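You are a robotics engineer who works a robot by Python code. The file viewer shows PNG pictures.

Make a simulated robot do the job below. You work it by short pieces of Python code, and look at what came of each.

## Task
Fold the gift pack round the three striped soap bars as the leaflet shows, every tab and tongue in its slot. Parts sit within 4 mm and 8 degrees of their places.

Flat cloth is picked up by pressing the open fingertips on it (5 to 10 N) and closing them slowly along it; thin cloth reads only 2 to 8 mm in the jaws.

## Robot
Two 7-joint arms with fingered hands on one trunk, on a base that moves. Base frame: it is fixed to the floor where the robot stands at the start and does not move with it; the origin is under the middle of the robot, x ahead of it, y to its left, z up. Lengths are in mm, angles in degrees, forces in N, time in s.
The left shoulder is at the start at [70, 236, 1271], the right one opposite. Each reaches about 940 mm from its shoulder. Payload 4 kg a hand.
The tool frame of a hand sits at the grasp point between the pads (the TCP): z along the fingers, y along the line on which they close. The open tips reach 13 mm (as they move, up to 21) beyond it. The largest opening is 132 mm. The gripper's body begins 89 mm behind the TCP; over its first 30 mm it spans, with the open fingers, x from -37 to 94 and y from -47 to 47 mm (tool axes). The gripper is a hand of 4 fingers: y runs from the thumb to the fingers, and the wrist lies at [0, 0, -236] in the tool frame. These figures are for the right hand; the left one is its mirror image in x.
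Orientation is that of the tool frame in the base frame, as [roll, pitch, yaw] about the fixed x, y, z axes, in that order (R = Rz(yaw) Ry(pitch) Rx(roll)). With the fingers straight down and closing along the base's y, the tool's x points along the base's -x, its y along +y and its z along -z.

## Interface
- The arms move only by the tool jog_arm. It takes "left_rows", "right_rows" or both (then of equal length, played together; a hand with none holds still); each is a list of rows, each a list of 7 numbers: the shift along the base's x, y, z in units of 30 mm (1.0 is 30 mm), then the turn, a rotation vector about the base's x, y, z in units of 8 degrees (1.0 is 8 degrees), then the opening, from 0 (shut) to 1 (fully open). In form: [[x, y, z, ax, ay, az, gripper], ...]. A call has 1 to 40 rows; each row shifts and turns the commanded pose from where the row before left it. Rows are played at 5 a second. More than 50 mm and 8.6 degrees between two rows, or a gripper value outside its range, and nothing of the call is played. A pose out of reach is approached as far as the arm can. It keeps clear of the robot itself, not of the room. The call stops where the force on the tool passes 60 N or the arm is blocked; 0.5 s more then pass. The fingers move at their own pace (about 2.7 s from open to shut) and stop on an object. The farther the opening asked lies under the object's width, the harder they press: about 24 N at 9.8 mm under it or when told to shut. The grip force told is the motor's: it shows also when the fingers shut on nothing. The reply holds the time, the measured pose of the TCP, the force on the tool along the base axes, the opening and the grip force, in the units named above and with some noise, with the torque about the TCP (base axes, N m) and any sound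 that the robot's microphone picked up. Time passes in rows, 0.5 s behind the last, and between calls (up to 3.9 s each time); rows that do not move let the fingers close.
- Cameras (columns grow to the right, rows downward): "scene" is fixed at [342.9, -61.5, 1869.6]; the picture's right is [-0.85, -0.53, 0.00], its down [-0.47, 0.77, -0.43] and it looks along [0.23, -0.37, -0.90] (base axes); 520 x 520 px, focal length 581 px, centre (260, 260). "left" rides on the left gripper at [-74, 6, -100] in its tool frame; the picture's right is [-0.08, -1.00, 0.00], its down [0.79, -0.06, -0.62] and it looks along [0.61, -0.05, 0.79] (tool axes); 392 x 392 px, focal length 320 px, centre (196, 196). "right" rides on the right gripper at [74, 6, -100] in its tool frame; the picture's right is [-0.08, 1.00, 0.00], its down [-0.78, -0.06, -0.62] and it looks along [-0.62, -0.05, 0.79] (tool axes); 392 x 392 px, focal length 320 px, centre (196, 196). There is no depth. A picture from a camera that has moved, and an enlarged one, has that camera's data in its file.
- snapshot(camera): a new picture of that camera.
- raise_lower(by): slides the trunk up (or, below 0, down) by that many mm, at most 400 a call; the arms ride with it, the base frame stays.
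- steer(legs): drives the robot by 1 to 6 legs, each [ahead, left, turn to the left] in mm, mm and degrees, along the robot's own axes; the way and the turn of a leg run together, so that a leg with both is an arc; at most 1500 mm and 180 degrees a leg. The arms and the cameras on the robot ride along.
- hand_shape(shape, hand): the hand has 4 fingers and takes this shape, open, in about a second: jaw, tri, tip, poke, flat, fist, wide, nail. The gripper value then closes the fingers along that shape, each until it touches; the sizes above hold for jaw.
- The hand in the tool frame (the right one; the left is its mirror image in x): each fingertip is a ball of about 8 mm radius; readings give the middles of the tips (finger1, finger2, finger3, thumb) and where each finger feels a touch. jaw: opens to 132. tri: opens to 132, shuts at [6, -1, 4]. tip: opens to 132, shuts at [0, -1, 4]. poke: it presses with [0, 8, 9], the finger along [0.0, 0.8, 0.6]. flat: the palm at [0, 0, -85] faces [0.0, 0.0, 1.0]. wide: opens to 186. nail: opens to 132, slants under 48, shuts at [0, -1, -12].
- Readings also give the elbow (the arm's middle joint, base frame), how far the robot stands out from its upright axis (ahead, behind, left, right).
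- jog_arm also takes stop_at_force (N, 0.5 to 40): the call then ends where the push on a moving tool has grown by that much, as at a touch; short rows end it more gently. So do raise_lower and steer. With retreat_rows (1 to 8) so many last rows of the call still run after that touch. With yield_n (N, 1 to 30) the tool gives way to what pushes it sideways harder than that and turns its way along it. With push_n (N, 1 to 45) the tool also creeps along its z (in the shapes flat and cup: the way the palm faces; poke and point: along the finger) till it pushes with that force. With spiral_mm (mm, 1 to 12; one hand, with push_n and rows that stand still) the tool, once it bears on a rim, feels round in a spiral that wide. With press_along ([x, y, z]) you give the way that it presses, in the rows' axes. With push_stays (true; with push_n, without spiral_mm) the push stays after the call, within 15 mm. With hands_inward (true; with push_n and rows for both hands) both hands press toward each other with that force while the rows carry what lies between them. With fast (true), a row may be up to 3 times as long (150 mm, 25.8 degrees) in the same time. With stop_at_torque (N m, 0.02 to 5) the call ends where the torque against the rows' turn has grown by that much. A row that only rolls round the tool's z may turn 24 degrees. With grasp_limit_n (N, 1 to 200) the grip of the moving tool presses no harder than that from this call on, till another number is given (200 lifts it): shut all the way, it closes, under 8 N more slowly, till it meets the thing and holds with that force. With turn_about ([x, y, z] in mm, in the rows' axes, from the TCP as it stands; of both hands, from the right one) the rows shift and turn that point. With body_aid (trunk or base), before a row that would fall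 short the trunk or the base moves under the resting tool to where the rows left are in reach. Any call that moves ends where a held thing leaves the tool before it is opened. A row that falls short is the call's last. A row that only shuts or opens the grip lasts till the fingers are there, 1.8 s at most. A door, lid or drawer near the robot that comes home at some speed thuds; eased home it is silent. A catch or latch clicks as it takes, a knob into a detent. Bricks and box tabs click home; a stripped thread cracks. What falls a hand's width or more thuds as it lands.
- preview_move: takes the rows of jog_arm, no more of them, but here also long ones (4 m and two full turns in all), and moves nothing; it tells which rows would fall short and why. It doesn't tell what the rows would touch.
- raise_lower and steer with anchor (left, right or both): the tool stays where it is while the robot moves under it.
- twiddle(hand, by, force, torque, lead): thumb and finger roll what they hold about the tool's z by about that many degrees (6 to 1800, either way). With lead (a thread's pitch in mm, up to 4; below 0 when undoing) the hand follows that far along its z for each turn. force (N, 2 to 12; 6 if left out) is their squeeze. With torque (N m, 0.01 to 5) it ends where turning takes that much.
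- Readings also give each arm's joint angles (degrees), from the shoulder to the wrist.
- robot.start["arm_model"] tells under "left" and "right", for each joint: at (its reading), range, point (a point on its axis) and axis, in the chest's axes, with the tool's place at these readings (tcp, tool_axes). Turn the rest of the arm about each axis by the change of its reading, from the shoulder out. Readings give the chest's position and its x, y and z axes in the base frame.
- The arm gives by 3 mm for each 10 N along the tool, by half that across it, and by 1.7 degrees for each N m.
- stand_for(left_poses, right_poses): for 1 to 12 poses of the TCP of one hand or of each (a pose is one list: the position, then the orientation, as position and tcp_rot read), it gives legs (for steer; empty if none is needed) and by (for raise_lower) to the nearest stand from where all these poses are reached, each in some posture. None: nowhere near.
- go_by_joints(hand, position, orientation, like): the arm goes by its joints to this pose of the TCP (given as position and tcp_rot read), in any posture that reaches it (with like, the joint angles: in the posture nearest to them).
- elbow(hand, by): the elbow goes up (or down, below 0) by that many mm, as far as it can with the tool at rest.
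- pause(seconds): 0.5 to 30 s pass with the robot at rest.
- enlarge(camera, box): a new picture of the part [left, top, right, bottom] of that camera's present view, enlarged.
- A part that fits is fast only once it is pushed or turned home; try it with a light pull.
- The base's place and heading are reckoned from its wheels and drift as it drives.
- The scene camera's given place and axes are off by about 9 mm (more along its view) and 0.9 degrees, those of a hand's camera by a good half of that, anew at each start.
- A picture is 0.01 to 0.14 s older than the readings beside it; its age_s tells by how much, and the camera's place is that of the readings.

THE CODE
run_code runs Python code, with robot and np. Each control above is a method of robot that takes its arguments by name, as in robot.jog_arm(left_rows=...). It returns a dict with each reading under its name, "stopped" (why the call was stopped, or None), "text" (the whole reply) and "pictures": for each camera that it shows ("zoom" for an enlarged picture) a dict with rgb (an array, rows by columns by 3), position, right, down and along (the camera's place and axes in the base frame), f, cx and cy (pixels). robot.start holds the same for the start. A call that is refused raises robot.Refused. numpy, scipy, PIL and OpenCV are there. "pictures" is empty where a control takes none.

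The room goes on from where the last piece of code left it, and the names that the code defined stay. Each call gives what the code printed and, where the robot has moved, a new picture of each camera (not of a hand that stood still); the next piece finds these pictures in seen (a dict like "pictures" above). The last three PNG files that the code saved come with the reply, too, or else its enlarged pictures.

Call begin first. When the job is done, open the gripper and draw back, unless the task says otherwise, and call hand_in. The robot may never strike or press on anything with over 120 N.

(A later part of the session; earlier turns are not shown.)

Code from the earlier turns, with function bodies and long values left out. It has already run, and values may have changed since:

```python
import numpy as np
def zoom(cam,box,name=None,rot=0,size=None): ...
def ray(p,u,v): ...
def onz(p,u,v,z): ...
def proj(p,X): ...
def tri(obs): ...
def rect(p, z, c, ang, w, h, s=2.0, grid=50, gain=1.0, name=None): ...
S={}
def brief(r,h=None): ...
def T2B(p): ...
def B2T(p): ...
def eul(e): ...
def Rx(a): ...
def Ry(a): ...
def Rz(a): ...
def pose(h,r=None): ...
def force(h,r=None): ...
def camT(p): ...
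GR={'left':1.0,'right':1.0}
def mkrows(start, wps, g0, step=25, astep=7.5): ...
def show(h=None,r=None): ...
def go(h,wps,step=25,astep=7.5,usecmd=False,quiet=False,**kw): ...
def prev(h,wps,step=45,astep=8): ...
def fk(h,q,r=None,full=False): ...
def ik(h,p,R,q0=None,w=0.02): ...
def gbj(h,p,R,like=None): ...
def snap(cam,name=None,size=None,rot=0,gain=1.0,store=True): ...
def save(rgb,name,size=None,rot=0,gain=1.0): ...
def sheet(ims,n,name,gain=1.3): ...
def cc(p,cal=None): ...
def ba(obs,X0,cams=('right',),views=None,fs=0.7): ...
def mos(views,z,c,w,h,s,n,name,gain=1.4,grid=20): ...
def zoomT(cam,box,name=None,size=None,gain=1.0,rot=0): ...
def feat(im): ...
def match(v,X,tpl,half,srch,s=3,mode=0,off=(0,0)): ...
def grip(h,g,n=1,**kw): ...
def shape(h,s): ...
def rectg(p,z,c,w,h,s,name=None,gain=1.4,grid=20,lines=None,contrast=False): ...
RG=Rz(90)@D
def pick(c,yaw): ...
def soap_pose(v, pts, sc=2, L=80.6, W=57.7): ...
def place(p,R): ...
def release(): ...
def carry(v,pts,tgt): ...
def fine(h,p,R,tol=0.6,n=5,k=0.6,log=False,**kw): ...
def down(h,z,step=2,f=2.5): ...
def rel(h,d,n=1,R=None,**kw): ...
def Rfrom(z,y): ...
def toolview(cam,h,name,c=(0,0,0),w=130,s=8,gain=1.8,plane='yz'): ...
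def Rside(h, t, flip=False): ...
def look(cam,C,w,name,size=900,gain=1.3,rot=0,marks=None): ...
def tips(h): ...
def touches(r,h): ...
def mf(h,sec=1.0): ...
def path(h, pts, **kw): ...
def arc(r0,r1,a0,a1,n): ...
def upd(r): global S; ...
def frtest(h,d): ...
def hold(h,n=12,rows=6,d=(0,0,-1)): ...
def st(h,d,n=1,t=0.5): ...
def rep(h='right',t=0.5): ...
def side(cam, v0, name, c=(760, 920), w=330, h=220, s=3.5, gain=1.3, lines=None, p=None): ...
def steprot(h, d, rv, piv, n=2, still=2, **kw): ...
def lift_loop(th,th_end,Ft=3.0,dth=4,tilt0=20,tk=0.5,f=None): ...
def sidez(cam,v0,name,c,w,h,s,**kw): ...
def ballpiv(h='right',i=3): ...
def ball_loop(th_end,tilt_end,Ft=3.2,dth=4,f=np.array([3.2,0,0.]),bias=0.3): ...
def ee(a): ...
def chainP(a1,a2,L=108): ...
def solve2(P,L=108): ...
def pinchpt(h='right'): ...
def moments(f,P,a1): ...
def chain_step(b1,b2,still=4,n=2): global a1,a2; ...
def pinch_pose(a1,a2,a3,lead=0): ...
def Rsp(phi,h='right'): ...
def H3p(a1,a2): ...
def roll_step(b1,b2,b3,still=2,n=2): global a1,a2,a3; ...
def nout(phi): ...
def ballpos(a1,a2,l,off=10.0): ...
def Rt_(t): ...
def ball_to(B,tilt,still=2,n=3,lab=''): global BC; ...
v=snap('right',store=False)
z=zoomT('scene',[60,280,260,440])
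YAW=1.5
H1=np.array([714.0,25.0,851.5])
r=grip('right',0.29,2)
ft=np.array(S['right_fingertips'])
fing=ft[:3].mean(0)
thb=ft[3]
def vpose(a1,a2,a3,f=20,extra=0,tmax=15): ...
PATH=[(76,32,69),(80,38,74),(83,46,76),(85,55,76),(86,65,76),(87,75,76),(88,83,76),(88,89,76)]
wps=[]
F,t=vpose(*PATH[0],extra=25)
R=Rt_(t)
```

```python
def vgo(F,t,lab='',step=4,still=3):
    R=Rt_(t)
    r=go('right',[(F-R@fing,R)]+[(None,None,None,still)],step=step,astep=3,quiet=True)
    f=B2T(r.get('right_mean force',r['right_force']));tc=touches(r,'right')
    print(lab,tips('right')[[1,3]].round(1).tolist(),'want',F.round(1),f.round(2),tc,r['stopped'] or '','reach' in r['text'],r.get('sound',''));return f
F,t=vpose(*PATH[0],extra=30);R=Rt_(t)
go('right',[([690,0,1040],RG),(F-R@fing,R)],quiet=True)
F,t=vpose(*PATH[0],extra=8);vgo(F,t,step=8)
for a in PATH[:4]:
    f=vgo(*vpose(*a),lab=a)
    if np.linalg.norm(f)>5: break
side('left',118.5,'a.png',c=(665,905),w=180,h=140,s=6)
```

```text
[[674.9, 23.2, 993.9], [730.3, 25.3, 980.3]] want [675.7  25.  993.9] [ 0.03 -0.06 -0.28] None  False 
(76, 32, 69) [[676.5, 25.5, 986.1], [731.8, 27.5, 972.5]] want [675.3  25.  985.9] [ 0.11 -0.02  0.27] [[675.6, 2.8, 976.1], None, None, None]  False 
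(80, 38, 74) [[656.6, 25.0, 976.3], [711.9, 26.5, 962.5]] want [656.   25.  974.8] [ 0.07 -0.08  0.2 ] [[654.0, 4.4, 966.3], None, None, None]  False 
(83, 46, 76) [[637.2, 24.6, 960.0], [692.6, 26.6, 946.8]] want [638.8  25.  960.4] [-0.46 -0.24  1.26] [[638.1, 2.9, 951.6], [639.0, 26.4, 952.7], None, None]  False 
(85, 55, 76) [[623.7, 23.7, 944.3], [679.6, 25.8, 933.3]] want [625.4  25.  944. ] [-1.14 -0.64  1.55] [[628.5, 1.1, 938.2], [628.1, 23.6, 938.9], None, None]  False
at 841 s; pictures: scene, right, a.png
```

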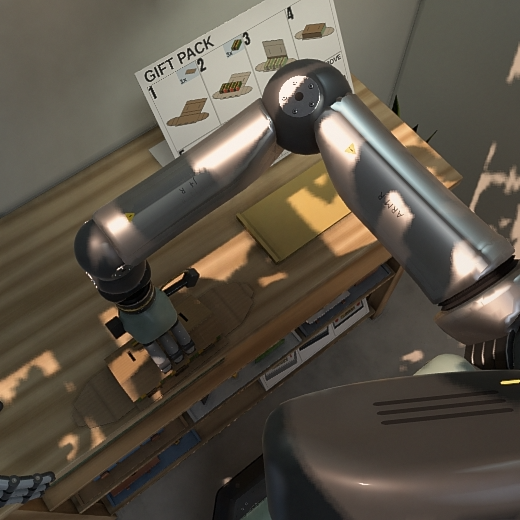

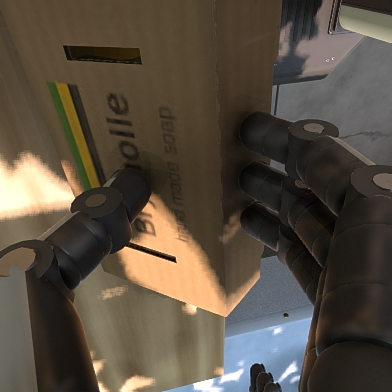

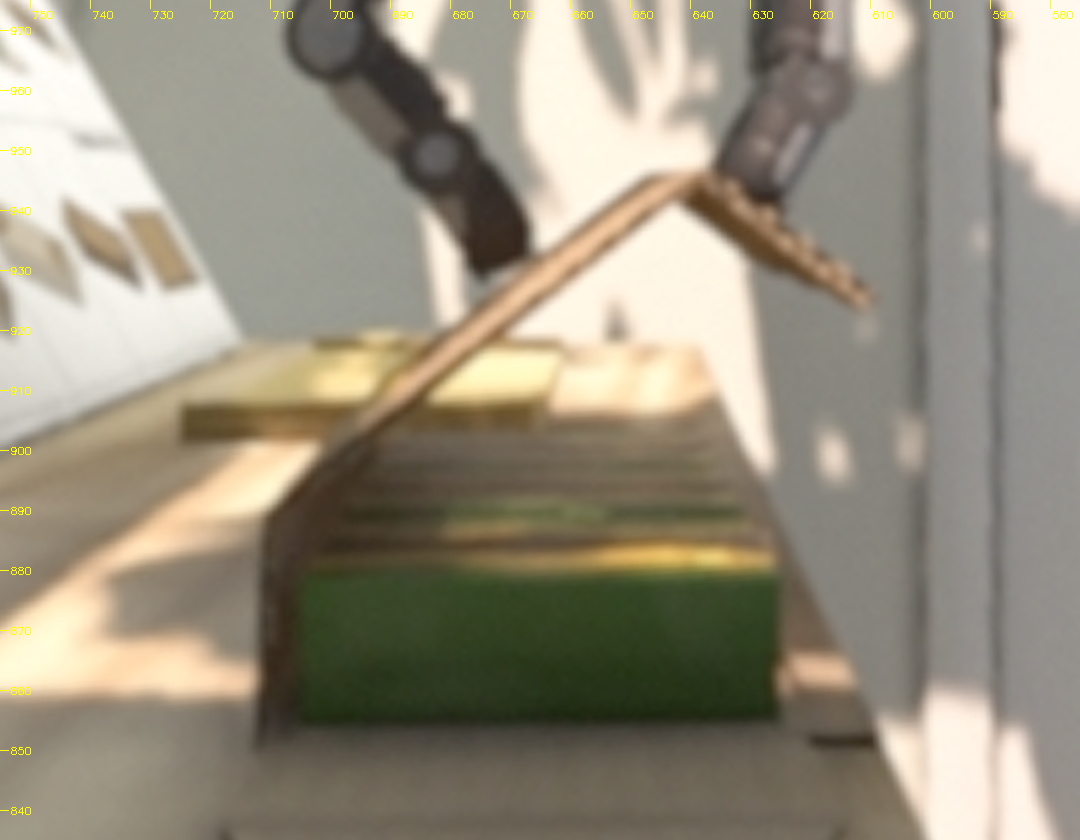

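```python
for a in [(85,65,75),(85,75,75),(85,83,76)]:
    f=vgo(*vpose(*a),lab=a)
    if np.linalg.norm(f)>6: break
sidez('left',118.5,'a.png',(660,885),130,90,9);
```

```text
(85, 65, 75) [[616.9, 27.0, 928.4], [673.9, 29.0, 926.8]] want [617.1  25.  927.6] [-1.83 -0.81  1.81] [[622.7, 4.5, 922.9], [622.0, 27.4, 923.4], [621.3, 50.8, 923.5], None]  False 
(85, 75, 75) [[610.2, 25.0, 909.2], [666.5, 26.7, 918.2]] want [612.   25.  909.6] [-1.98  0.79  1.12] [[616.7, 1.5, 905.2], [616.8, 25.5, 906.0], [615.2, 47.4, 905.5], None]  False 
(85, 83, 76) [[612.8, 24.7, 892.5], [666.5, 27.1, 910.4]] want [610.5  25.  894.5] [-1.44 -0.65  0.97] [[618.8, 2.0, 890.9], [618.1, 25.6, 890.2], [618.1, 48.5, 891.1], None]  False
at 846 s; pictures: scene, right, a.png
```

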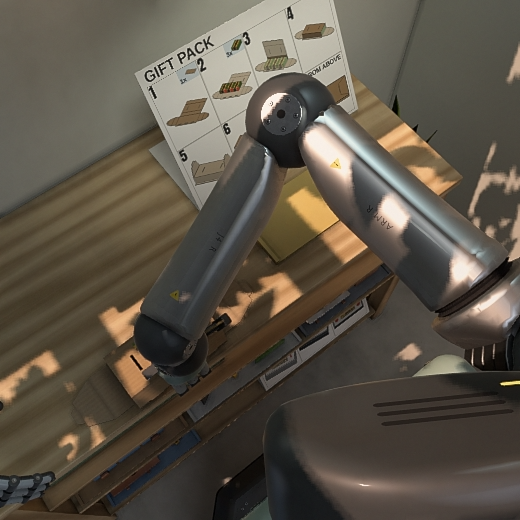

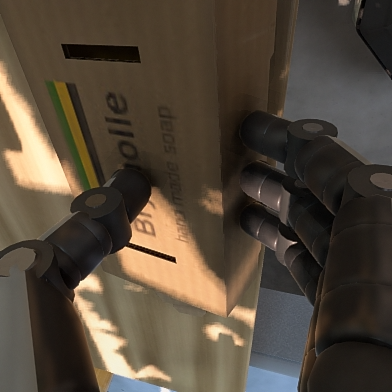

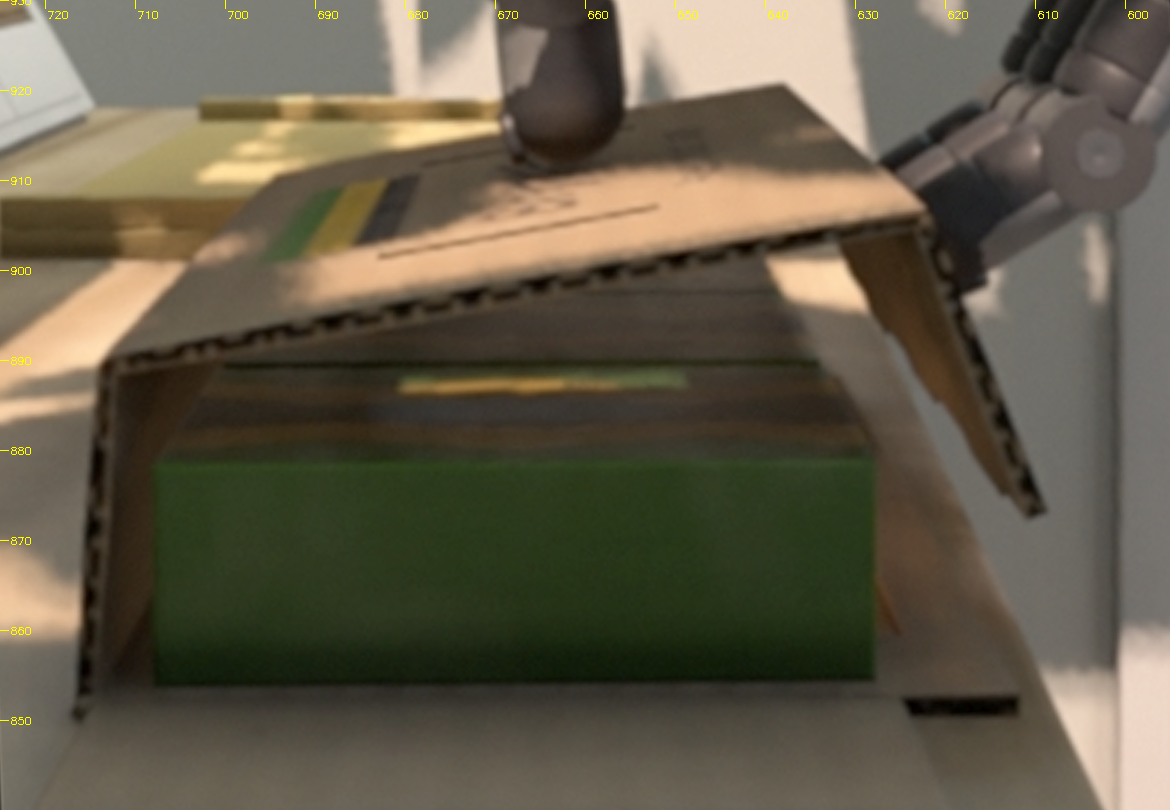

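```python
vgo(np.array([611.8,25,888.0]),-19,lab='a')
vgo(np.array([610.8,25,881.5]),-24,lab='b')
vgo(np.array([611.0,25,876.0]),-29,lab='c')
sidez('left',118.5,'a.png',(660,885),130,90,9);
```

```text
a [[611.0, 24.1, 889.3], [664.1, 25.5, 908.0]] want [611.8  25.  888. ] [-1.61 -0.25  0.78] [[618.1, 1.1, 887.1], [617.1, 24.2, 886.8], [617.5, 47.7, 886.4], None]  False 
b [[611.6, 26.6, 880.7], [662.7, 27.8, 904.3]] want [610.8  25.  881.5] [-1.61 -0.02  1.11] [[617.8, 3.2, 877.6], [617.7, 26.3, 877.8], [618.2, 49.1, 877.6], None]  False 
c [[610.0, 25.5, 876.2], [658.7, 26.9, 904.4]] want [611.  25. 876.] [-0.96  0.24  0.39] [None, None, [616.1, 48.7, 871.7], None]  False
at 850 s; pictures: scene, right, a.png
```

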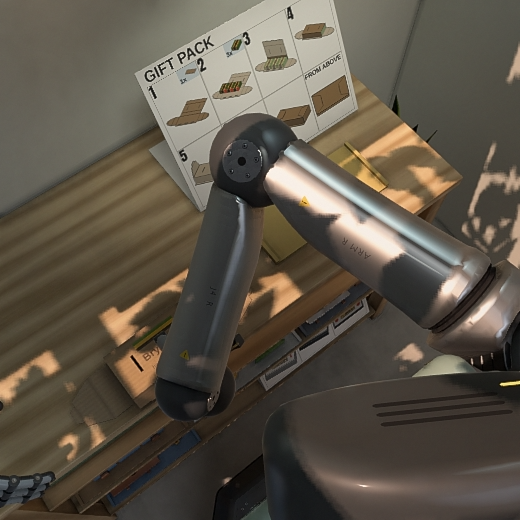

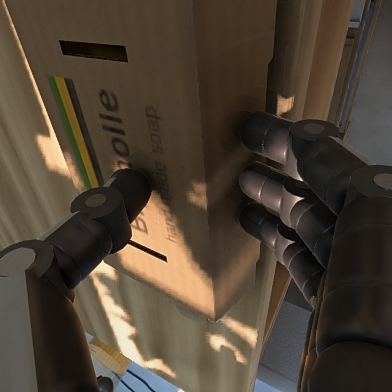

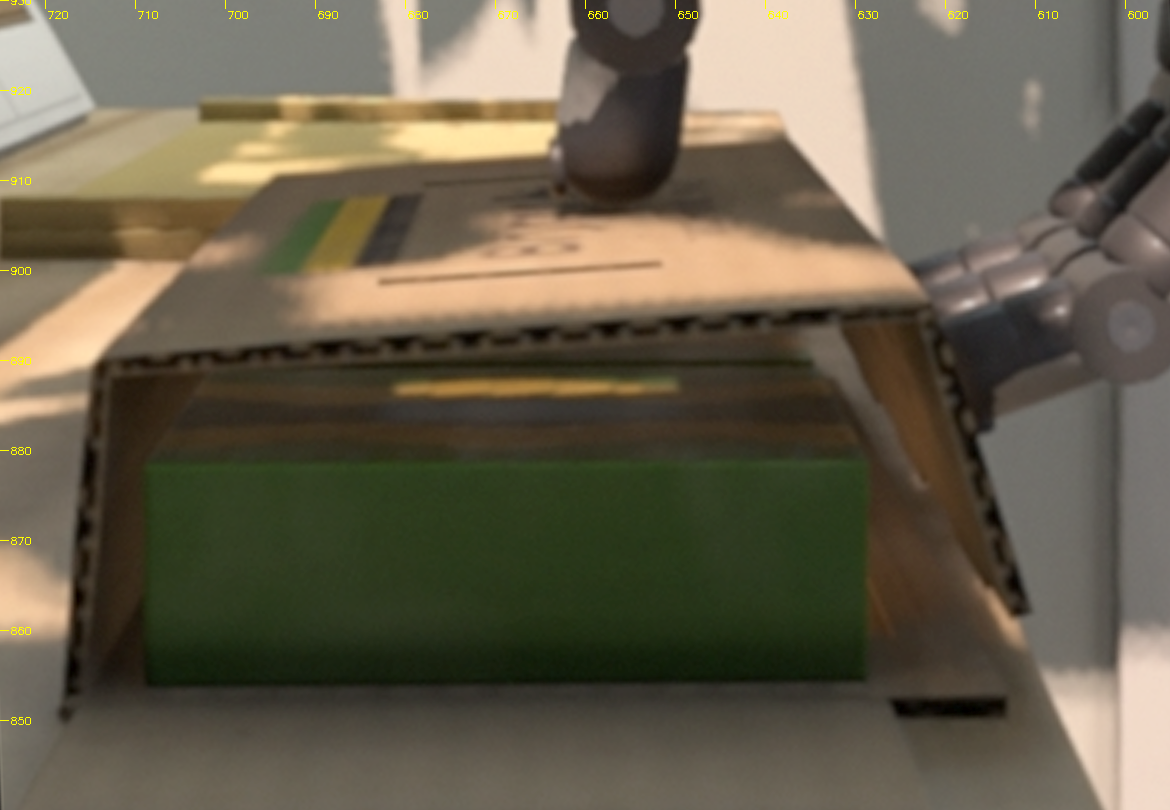

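```python
vgo(np.array([609.5,25,888.0]),-22,lab='r1',still=1)
vgo(np.array([609.0,25,908.0]),-12,lab='r2',still=1)
vgo(np.array([611.0,25,930.0]),-3,lab='r3',still=1)
vgo(np.array([615.0,25,965.0]),0,lab='r4',step=8)
side('left',118.5,'a.png',c=(665,905),w=180,h=140,s=6)
```

```text
r1 [[608.3, 25.6, 888.6], [660.3, 27.3, 912.0]] want [609.5  25.  888. ] [-0.43 -0.58  1.5 ] [None, [613.6, 26.0, 885.6], None, None]  False 
r2 [[609.4, 25.2, 908.8], [665.3, 27.8, 921.3]] want [609.  25. 908.] [-0.62  0.52 -0.2 ] [None, [613.1, 22.8, 901.2], None, [661.2, 28.0, 913.2]]  False 
r3 [[611.5, 25.4, 927.1], [668.1, 27.9, 932.5]] want [611.  25. 930.] [0.71 0.68 0.5 ] [None, None, None, [662.1, 27.3, 925.0]]  False 
r4 [[614.2, 23.7, 962.5], [671.0, 26.0, 965.0]] want [615.  25. 965.] [-0.06 -0.15 -0.15] None  False
at 855 s; pictures: scene, right, a.png
```

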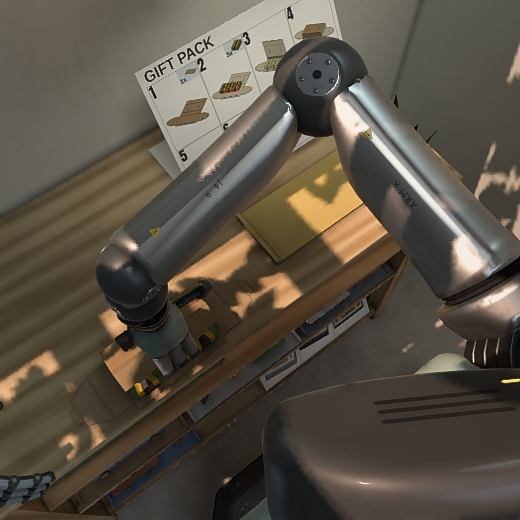

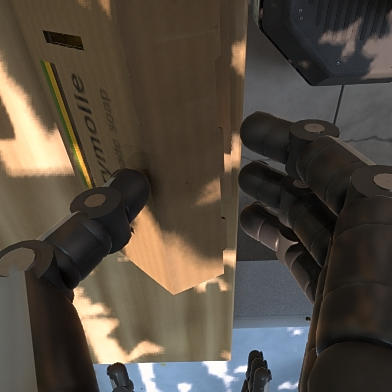

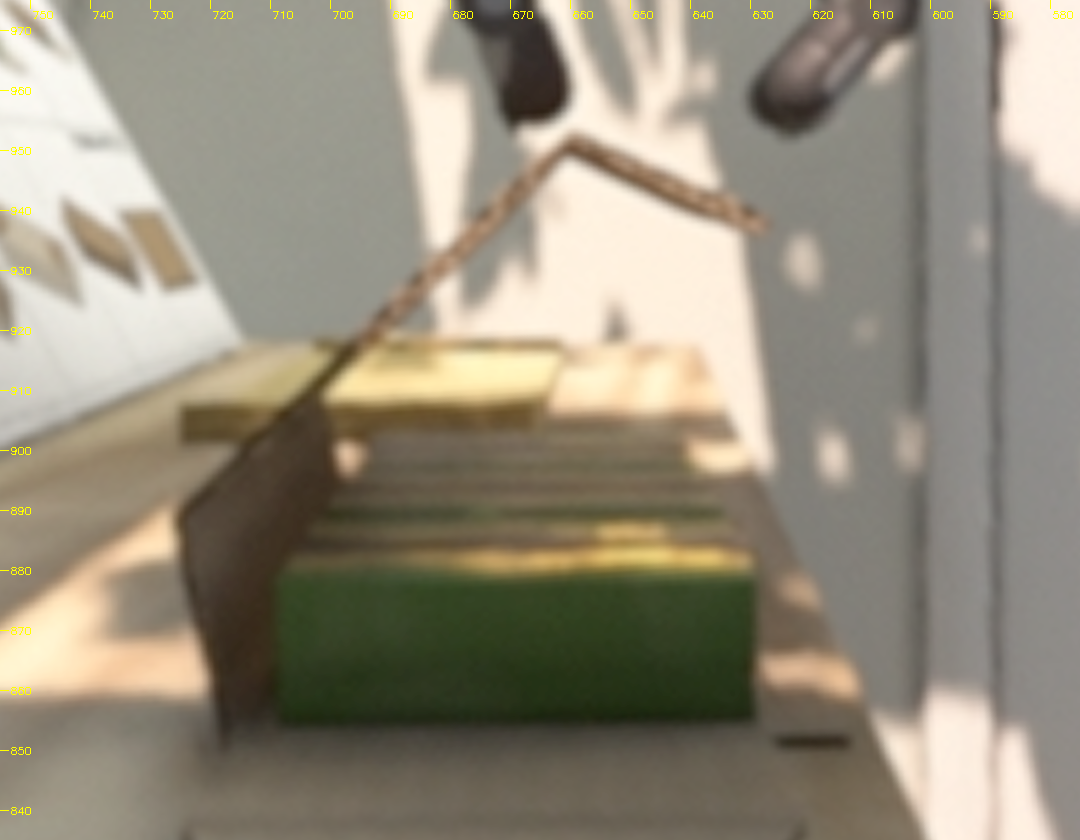

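```python
H1=np.array([720.0,25.0,851.5])
go('right',[([670,25,1010],Rt_(10))],quiet=True)
r=grip('right',0.83,2);upd(robot.pause(seconds=1.5));ft=np.array(S['right_fingertips']);fing=ft[:3].mean(0);thb=ft[3];print(ft)
def jpose(a1,a2,a3,f=22,extra=0,tmax=18,zt=872):
    H3=H1+38*ee(a1)+92*ee(a1+a2);pw=a1+a2+a3
    F=H3+f*ee(pw)+(9+extra)*nout(pw)
    ts=np.arange(-20,tmax+.1,0.25);t=ts[np.argmin([abs((F+Ry(t)@RG@(thb-fing))[2]-zt) for t in ts])]
    return F,t
PATH=[(79,56,68),(83,59,71),(86,64,73),(87,70,75),(87,76,76),(87,83,77)]
wps=[]
for a in PATH:
    F,t=jpose(*a);R=Rt_(t);wps.append((F-R@fing,R));print(a,F.round(1),t,(F+R@(thb-fing)).round(1))
r=prev('right',wps)
if 'every row' in r['text']:
    vgo(*jpose(*PATH[0],extra=25),step=15,still=1);vgo(*jpose(*PATH[0],extra=5),step=8)
    for a in PATH:
        f=vgo(*jpose(*a),lab=a)
        if np.linalg.norm(f)>5: break
    sidez('left',118.5,'a.png',(670,885),150,90,8);
```

```text
[[ 23.   62.3   6.6]
 [ -0.4  63.1   5.5]
 [-23.   62.5   6.4]
 [  0.3 -65.5   3.3]]
(79, 56, 68) [638.4  25.  953.5] 18.0 [761.1  27.8 916.7]
(83, 59, 71) [628.8  25.  941.4] 18.0 [751.5  27.8 904.6]
(86, 64, 73) [620.7  25.  927. ] 18.0 [743.5  27.8 890.1]
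(87, 70, 75) [616.7  25.  913.6] 18.0 [739.4  27.8 876.7]
(87, 76, 76) [615.   25.  902.1] 15.0 [739.4  27.8 871.7]
(87, 83, 77) [614.5  25.  888.7] 8.75 [741.6  27.9 872. ]
every row is in reach
right fingertips at the last pose, as now bent (base frame): [[578.0, -209.0, 889.0], [585.0, -187.0, 889.0], [593.0, -165.0, 889.0], [706.0, -227.0, 872.0]]
 [[627.0, 24.2, 978.9], [750.0, 26.5, 941.2]] want [628.7  25.  976.6] [ 0.39 -0.5   0.4 ] None  False 
 [[638.4, 24.4, 958.8], [761.4, 26.7, 921.3]] want [636.5  25.  958.1] [ 0.02 -0.26 -0.16] None  False 
(79, 56, 68) [[637.4, 28.0, 952.9], [760.4, 30.2, 915.4]] want [638.4  25.  953.5] [-0.08  0.3  -0.06] None  False 
(83, 59, 71) [[630.1, 24.4, 942.0], [752.8, 28.0, 904.2]] want [628.8  25.  941.4] [-0.12  0.05 -0.01] None  False 
(86, 64, 73) [[619.1, 24.5, 928.3], [741.8, 28.1, 890.5]] want [620.7  25.  927. ] [-0.13 -0.16  0.72] None  False 
(87, 70, 75) [[615.5, 24.1, 913.8], [738.4, 26.2, 876.7]] want [616.7  25.  913.6] [-1.01 -0.37  0.63] [[621.8, 1.0, 909.4], [621.8, 25.0, 909.6], [620.5, 47.0, 909.5], None]  False 
(87, 76, 76) [[615.7, 24.3, 903.4], [740.4, 28.0, 873.0]] want [615.   25.  902.1] [-1.69 -0.54  0.57] [[623.3, 2.2, 900.5], [622.0, 24.4, 900.8], [621.1, 48.4, 901.6], None]  False 
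(87, 83, 77) [[614.3, 25.3, 888.6], [741.6, 28.7, 871.8]] want [614.5  25.  888.7] [-0.99  0.36  0.96] [[621.6, 2.8, 887.1], [621.1, 25.5, 886.8], [619.3, 48.6, 886.4], None]  False
at 871 s; pictures: scene, right, a.png
```

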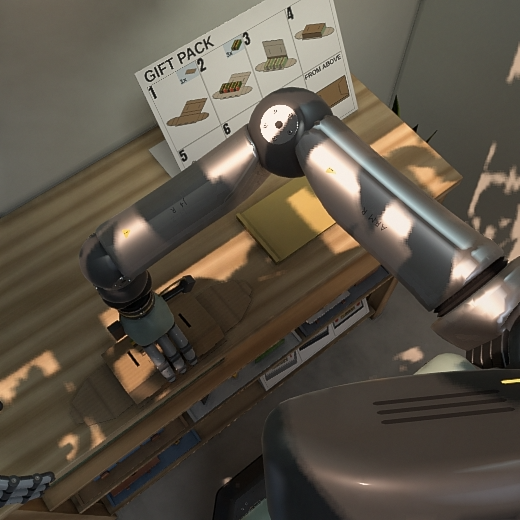

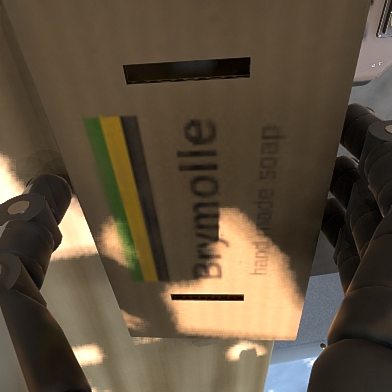

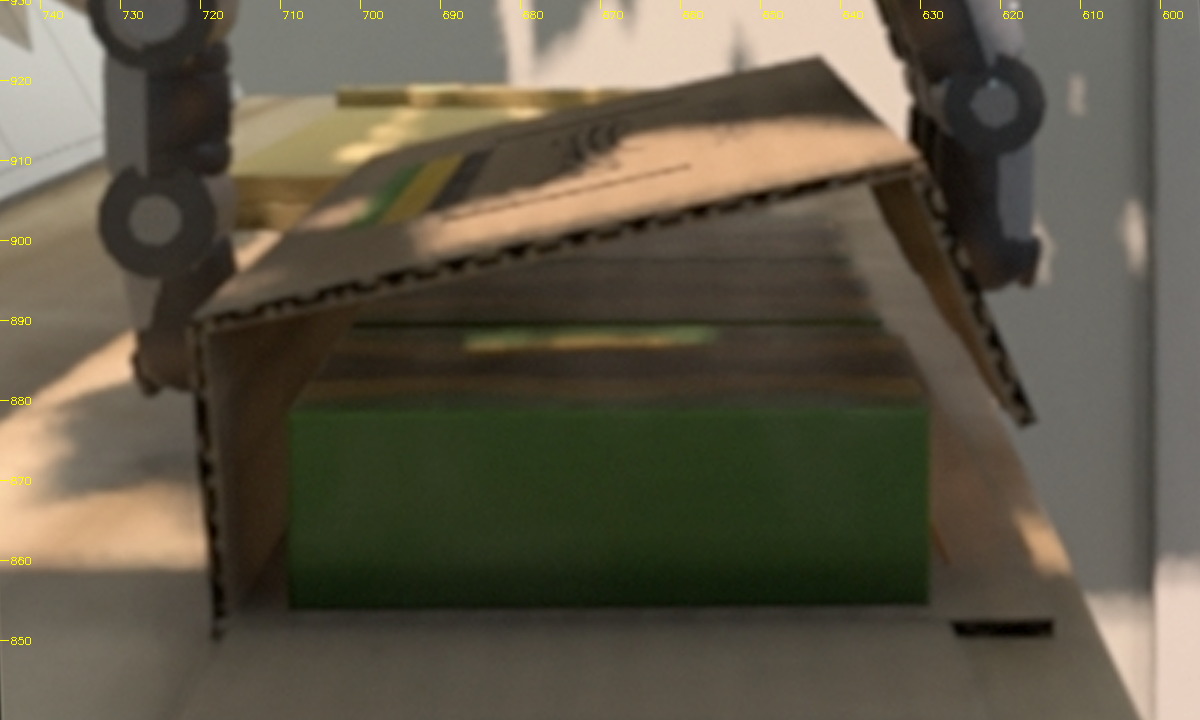

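```python
import time
print(GR,fing,thb,H1,YAW)
print(pose('right'),pose('left'))
print(S['text'])
sidez('left',118.5,'a.png',(670,885),150,90,8)
```

```text
{'left': 1.0, 'right': 0.83} [-0.13333333 62.63333333  6.16666667] [  0.3 -65.5   3.3] [720.   25.  851.5] 1.5
(array([677.34384604,  27.20595942, 885.        ]), array([[ 0.0279216 , -0.98811586, -0.15115367],
       [-0.99960859, -0.02733647, -0.00594802],
       [ 0.00174533,  0.15126059, -0.98849238]])) (array([662.7396583 , 298.89594396, 925.8       ]), array([[ 1.19697823e-03, -9.99996818e-01, -2.22045140e-03],
       [-6.85817308e-01,  7.95079404e-04, -7.27773308e-01],
       [ 7.27772758e-01,  2.39395280e-03, -6.85814175e-01]]))
t: 870.7
left_position: [725.0, 54.2, 925.8]
left_tcp_rot: [179.8, -46.7, -109.9]
left_force: [0.8, -0.2, -0.3]
left_mean force: [0.02, -0.22, -0.02]
left_moment: [-0.01, 0.0, -0.02]
left_finger_gap: 132.0
left_gripper_force: 0.1
left_shape: jaw
left_fingertips: [[-23.4, 73.7, 4.7], [0.1, 74.5, 5.9], [23.1, 74.0, 4.7], [-0.5, -75.8, 4.7]]
left_joint angles: [87.9, 75.7, -115.5, 99.7, -41.7, 37.2, -60.4]
left_elbow: [568.6, 395.5, 1294.0]
right_position: [645.8, -206.1, 885.0]
right_tcp_rot: [171.3, -0.1, -108.4]
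right_force: [-2.1, 1.4, 1.4]
right_mean force: [-0.81, 0.68, 0.96]
right_moment: [0.0, 0.04, 0.01]
right_finger_gap: 110.3
right_gripper_force: 0.1
right_shape: jaw
right_fingertips: [[23.5, 63.2, 5.3], [0.2, 62.9, 6.0], [-23.1, 62.5, 5.2], [0.3, -65.5, 3.3]]
right_touch: [[22.8, 56.1, 6.5], [0.1, 55.9, 6.7], [-23.0, 57.0, 7.3], -]
right_joint angles: [96.7, -0.3, -121.3, 85.7, -59.9, 17.3, -5.5]
right_elbow: [517.5, -409.4, 1334.8]
right joints allow a turn about the tool's z of: [190.0, -180.0]
trunk travel left (down, up): [-789.0, 151.0]
robot x, y, heading: [204.1, -70.2, -20.4]
stands out: [549.0, 288.0, 638.0, 302.0]
chest position: [206.6, -71.2, 1310.5]
chest axes: [[0.938, -0.3466, -0.0032], [0.3466, 0.938, -0.002], [0.0037, 0.0008, 1.0]]
at 871 s; pictures: a.png
```

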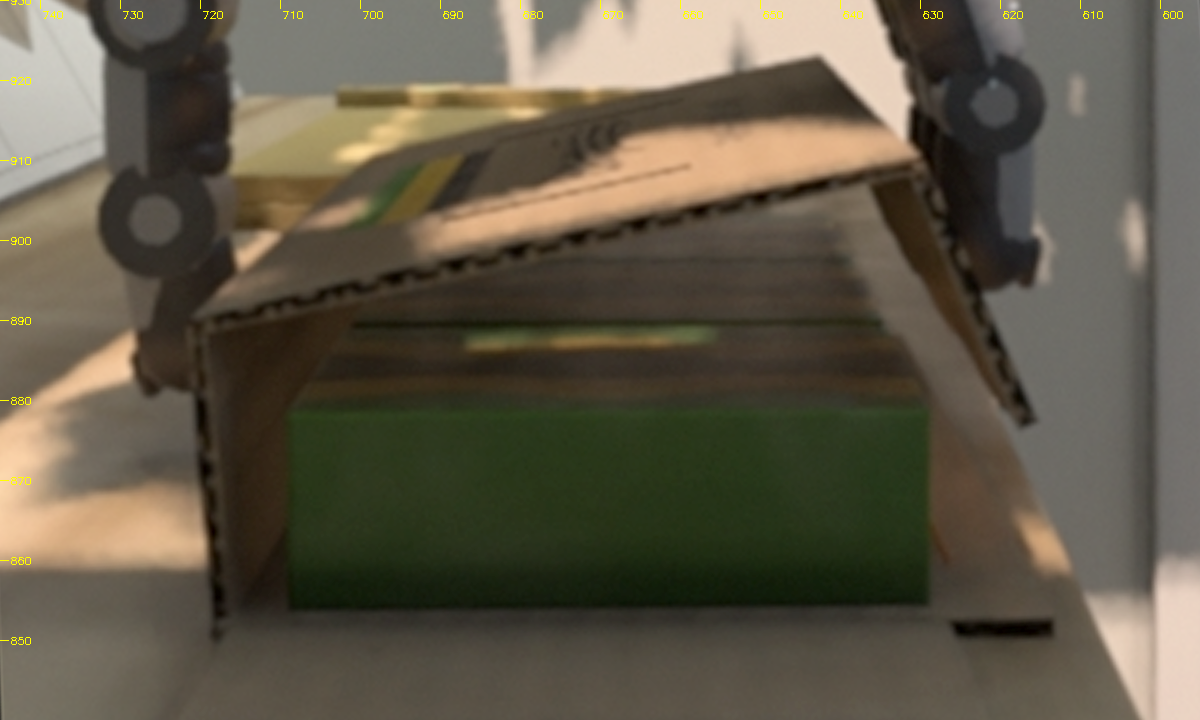

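```python
def refit():
    global fing,thb
    t=np.array(S['right_fingertips']);fing=t[:3].mean(0);thb=t[3]
def gstep(g,d,lab=''):
    row=[float(x) for x in list(T2B(d)/30)+[0,0,0]]+[g]
    r=upd(robot.jog_arm(right_rows=[row]+[[0,0,0,0,0,0,g]]*4));GR['right']=g;refit()
    print(lab,tips('right')[[1,3]].round(1).tolist(),'cd',(fing[1]-thb[1]).round(1),B2T(r['right_mean force']).round(2),touches(r,'right'),'gf',r['right_gripper_force'],r['stopped'] or '',r.get('sound',''))
    return r
r=gstep(0.76,[-4.0,0,-0.5])
sidez('left',118.5,'a.png',(670,885),150,90,8)
```

```text
[[618.8, 24.9, 886.8], [724.7, 27.6, 873.0]] cd 106.5 [0.48 0.3  0.35] [[626.9, 2.3, 886.9], [625.7, 24.4, 886.4], [626.0, 47.9, 886.8], [716.9, 27.3, 873.2]] gf 3.5
at 873 s; pictures: scene, right, a.png
```

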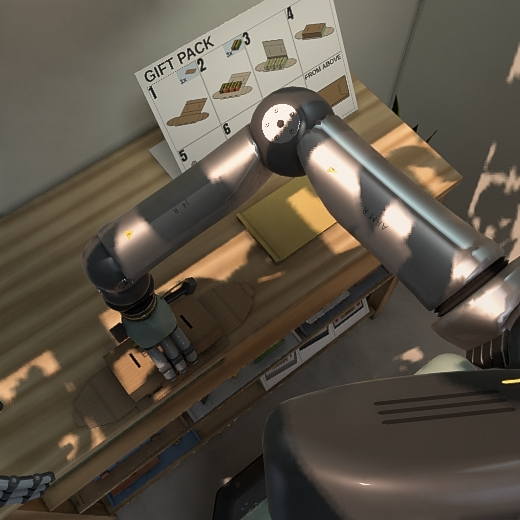

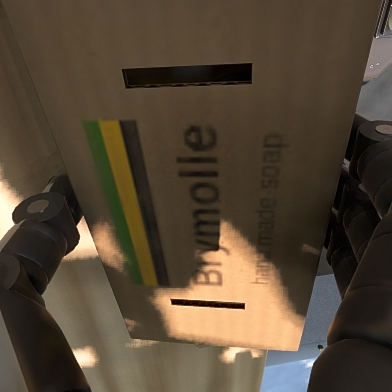

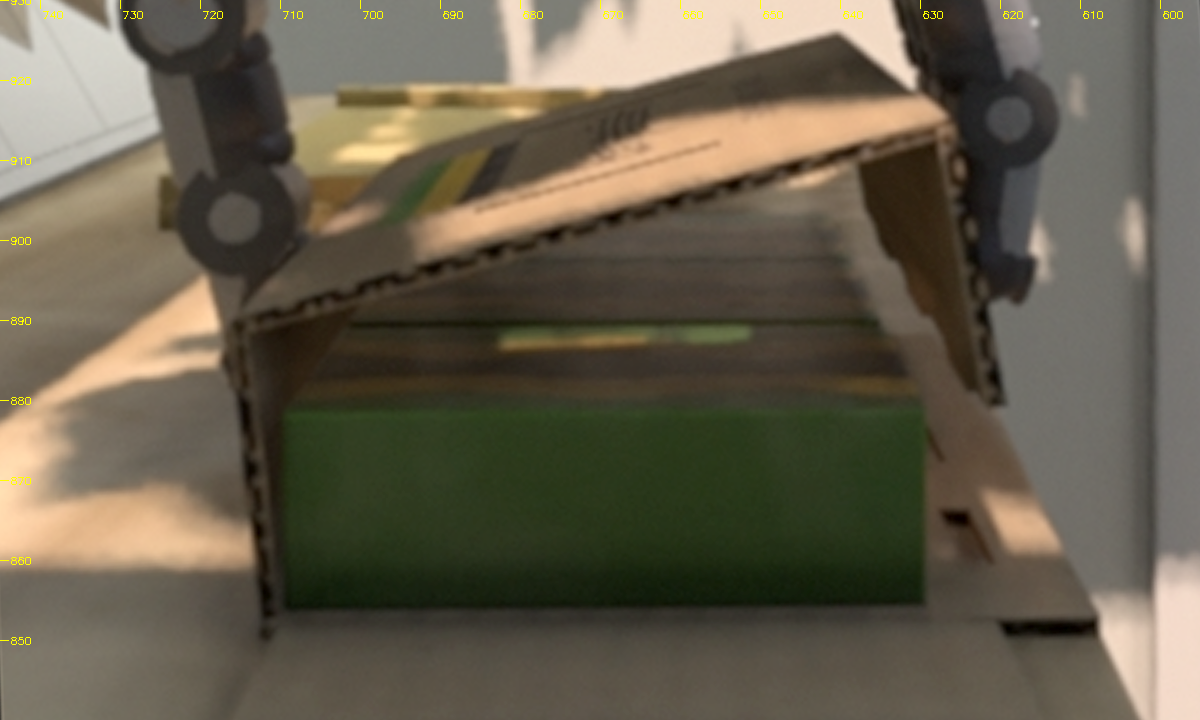

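```python
r=upd(robot.pause(seconds=1));print(r['text'][r['text'].find('right_position'):])
refit();print(tips('right').round(1),touches(r,'right'))
sidez('left',118.5,'a.png',(670,885),150,90,8)
z=zoomT('scene',[60,240,280,460]);rectg(z,853,(670,25),440,180,2.6,'b.png')
```

```text
right_position: [641.7, -205.5, 885.3]
right_tcp_rot: [171.4, -0.1, -108.3]
right_force: [-1.6, 0.1, 1.2]
right_mean force: [-1.37, 0.44, 0.92]
right_moment: [0.01, 0.04, 0.04]
right_finger_gap: 102.4
right_gripper_force: 0.0
right_shape: jaw
right_fingertips: [[23.3, 59.5, 5.5], [0.2, 58.9, 5.8], [-23.3, 59.0, 5.2], [0.2, -59.6, 3.8]]
right_touch: [[23.1, 52.3, 6.3], [-0.2, 51.7, 6.0], [-22.9, 51.6, 6.1], -]
right_joint angles: [96.6, 0.0, -121.1, 86.8, -59.9, 16.7, -4.9]
right_elbow: [521.4, -413.0, 1335.0]
trunk travel left (down, up): [-789.0, 151.0]
robot x, y, heading: [204.1, -70.2, -20.4]
stands out: [545.0, 288.0, 638.0, 303.0]
chest position: [206.5, -71.3, 1310.5]
chest axes: [[0.938, -0.3466, -0.0032], [0.3466, 0.938, -0.0019], [0.0036, 0.0007, 1.0]]
[[614.3   1.3 888.8]
 [614.2  24.4 888.4]
 [613.5  47.9 888.9]
 [731.6  27.9 872.6]] [[621.3, 1.7, 886.9], [621.3, 25.0, 887.1], [620.7, 47.7, 886.9], None]
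at 874 s; pictures: scene, right, a.png, b.png
```

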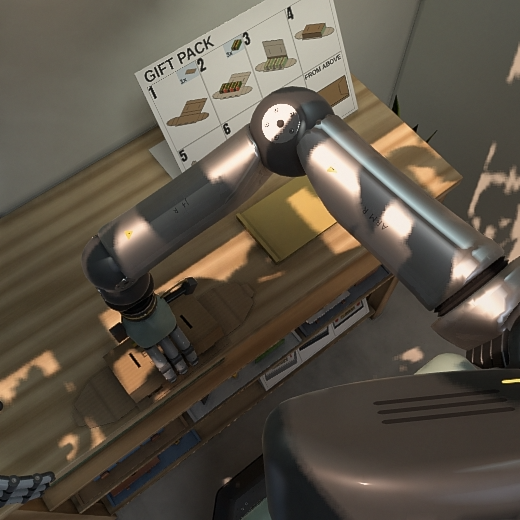

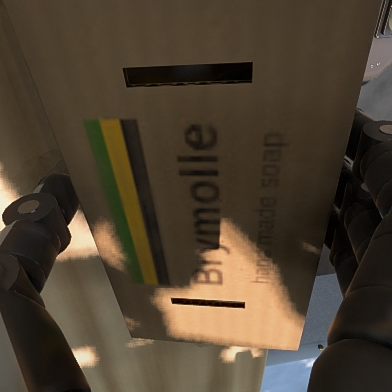

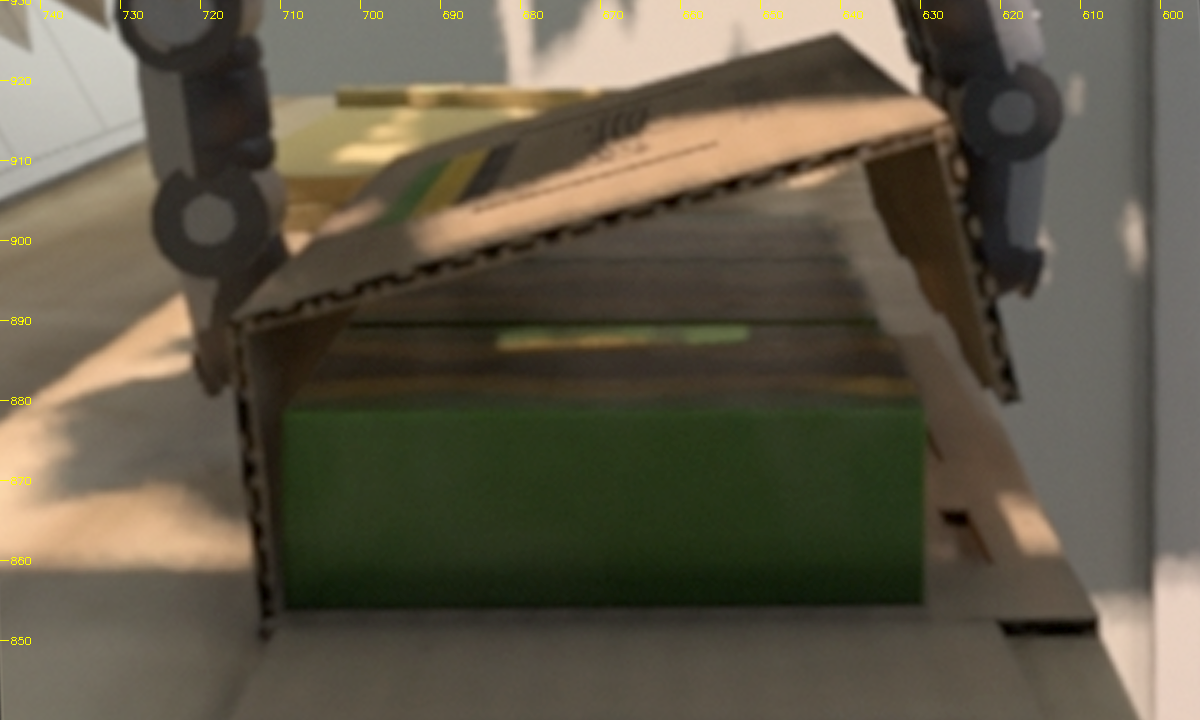

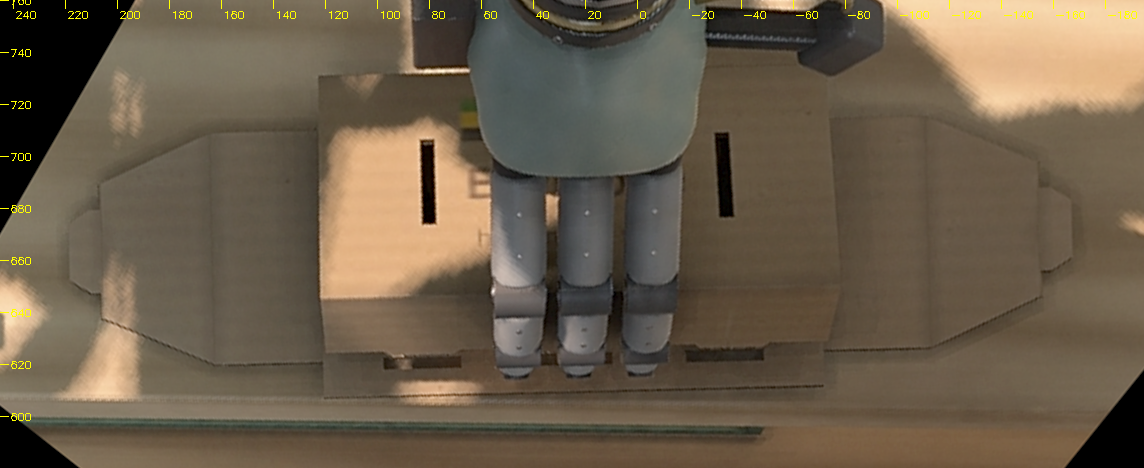

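```python
H1=np.array([714.,25,851.5])
vgo(np.array([614.0,24.5,880]),5.0,'a')
vgo(np.array([613.8,24.5,872]),1.5,'b')
sidez('left',118.5,'a.png',(670,885),150,90,8)
```

```text
a [[614.4, 25.6, 889.1], [730.9, 28.9, 871.7]] want [614.   24.5 880. ] [-2.05 -0.21  0.2 ] [[622.3, 3.2, 886.6], [621.0, 26.9, 885.8], [621.0, 49.3, 886.0], None] stopped in row 1 (right hand): the held thing left the tool; the commanded pose is now the measured one False 
b [[615.0, 24.1, 871.5], [732.7, 27.6, 870.6]] want [613.8  24.5 872. ] [-1.34  0.32  0.68] [[622.6, 1.7, 871.3], [621.9, 23.9, 871.2], None, None]  False
at 876 s; pictures: scene, right, a.png
```

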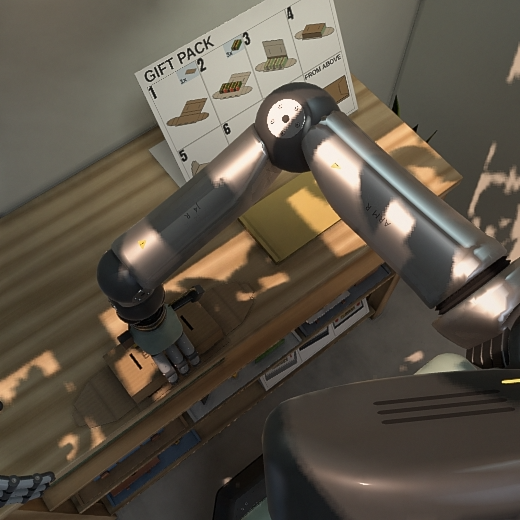

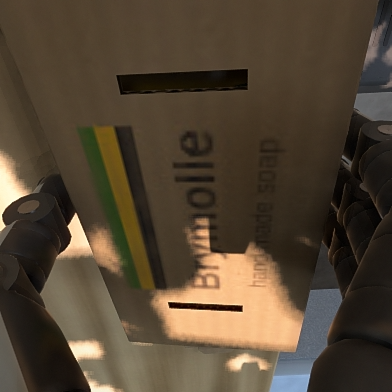

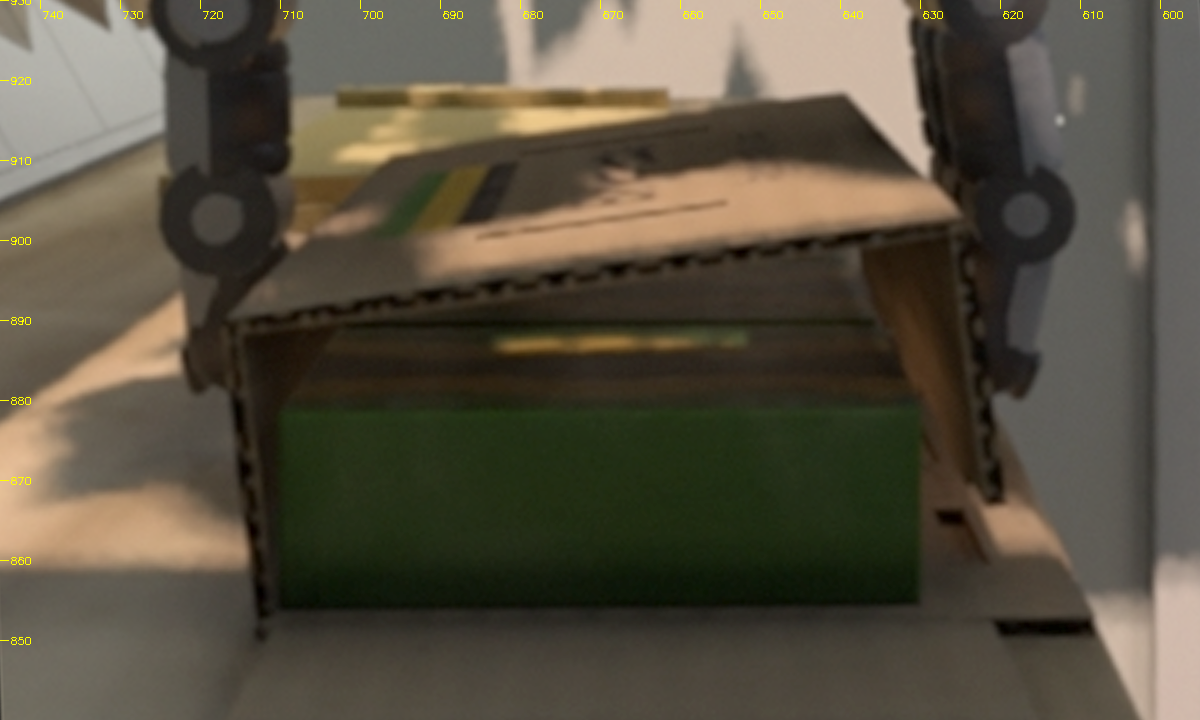

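```python
RL=Rz(12)@Rside('left',35)
grip('left',0.08,1)
r=upd(robot.pause(seconds=1.5))
tl=np.array(S['left_fingertips']);print(tl)
lowi=int(np.argmin((tl@RL.T)[:,2]));bl=tl[lowi];print(lowi,(tl@RL.T).round(1))
P=np.array([640,104,930.])-RL@bl;print(P)
print(prev('left',[(P+[0,60,20],RL),(P,RL)]))
```

```text
[[-22.8  13.1   4.8]
 [  0.3  12.9   4.8]
 [ 22.8  12.8   5.5]
 [ -0.1 -15.1   2.8]]
0 [[-16.1  12.9 -17. ]
 [-12.   -5.6  -3.8]
 [ -8.  -24.    8.6]
 [ 15.1   1.6  -2.4]]
[656.12441532  91.14811011 947.00947256]
every row is in reach
left fingertips at the last pose, as now bent (base frame): [[637.0, -122.0, 930.0], [634.0, -140.0, 943.0], [631.0, -159.0, 956.0], [662.0, -143.0, 944.0]]
{'stopped': None, 'text': 'every row is in reach\nleft fingertips at the last pose, as now bent (base frame): [[637.0, -122.0, 930.0], [634.0, -140.0, 943.0], [631.0, -159.0, 956.0], [662.0, -143.0, 944.0]]', 'every row is in reach': '', 'left fingertips at the last pose, as now bent (base frame)': [[637.0, -122.0, 930.0], [634.0, -140.0, 943.0], [631.0, -159.0, 956.0], [662.0, -143.0, 944.0]], 'pictures': {}}
at 880 s; pictures: scene, left
```

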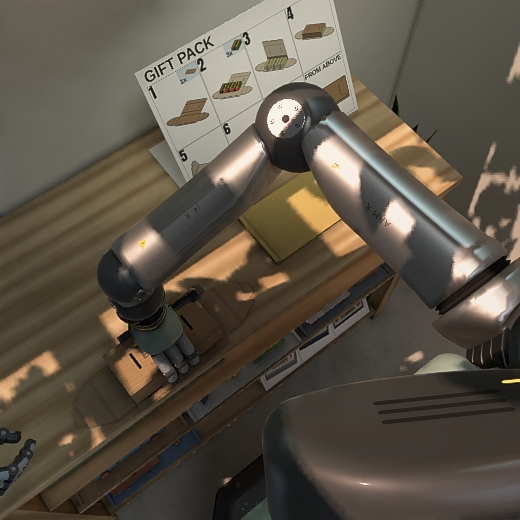

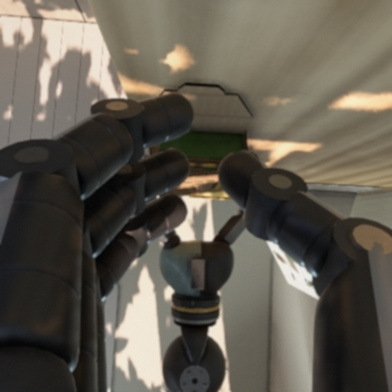

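```python
P=np.array([638,108,918.])-RL@bl
r=go('left',[(P+[0,70,15],RL),(P+[0,25,2],RL)],step=25)
r=go('left',[(P,RL),(None,None,None,2)],step=8,stop_at_force=4)
print(tips('left').round(1))
sidez('left',118.5,'a.png',(660,880),120,70,9)
z=zoomT('scene',[60,240,280,460]);rectg(z,853,(670,25),440,180,2.6,'b.png')
```

```text
t=882.4 stopped=None
 left: p=[654.2 121.3 936.3] z=[ 0.121 -0.559 -0.82 ] y=[-0.978 -0.209 -0.001] F=[-0.1  0.6 -0.3] gap=10.9 gf=0.0 q=[  85   61 -109  124  -39   -2  -22]
   ["left joints allow a turn about the tool's z of: [150.0, -190.0]"]
t=884.1 stopped=None
 left: p=[655.8  94.7 937.3] z=[ 0.121 -0.559 -0.82 ] y=[-0.978 -0.209 -0.001] F=[-0.5  0.4  0.6] gap=10.9 gf=0.1 q=[  87   57 -110  124  -38   -5  -18]
   ["left joints allow a turn about the tool's z of: [160.0, -190.0]"]
[[639.6 107.6 920.3]
 [643.8  89.1 933.5]
 [647.8  70.7 945.8]
 [670.8  96.4 935. ]]
at 884 s; pictures: scene, left, a.png, b.png
```

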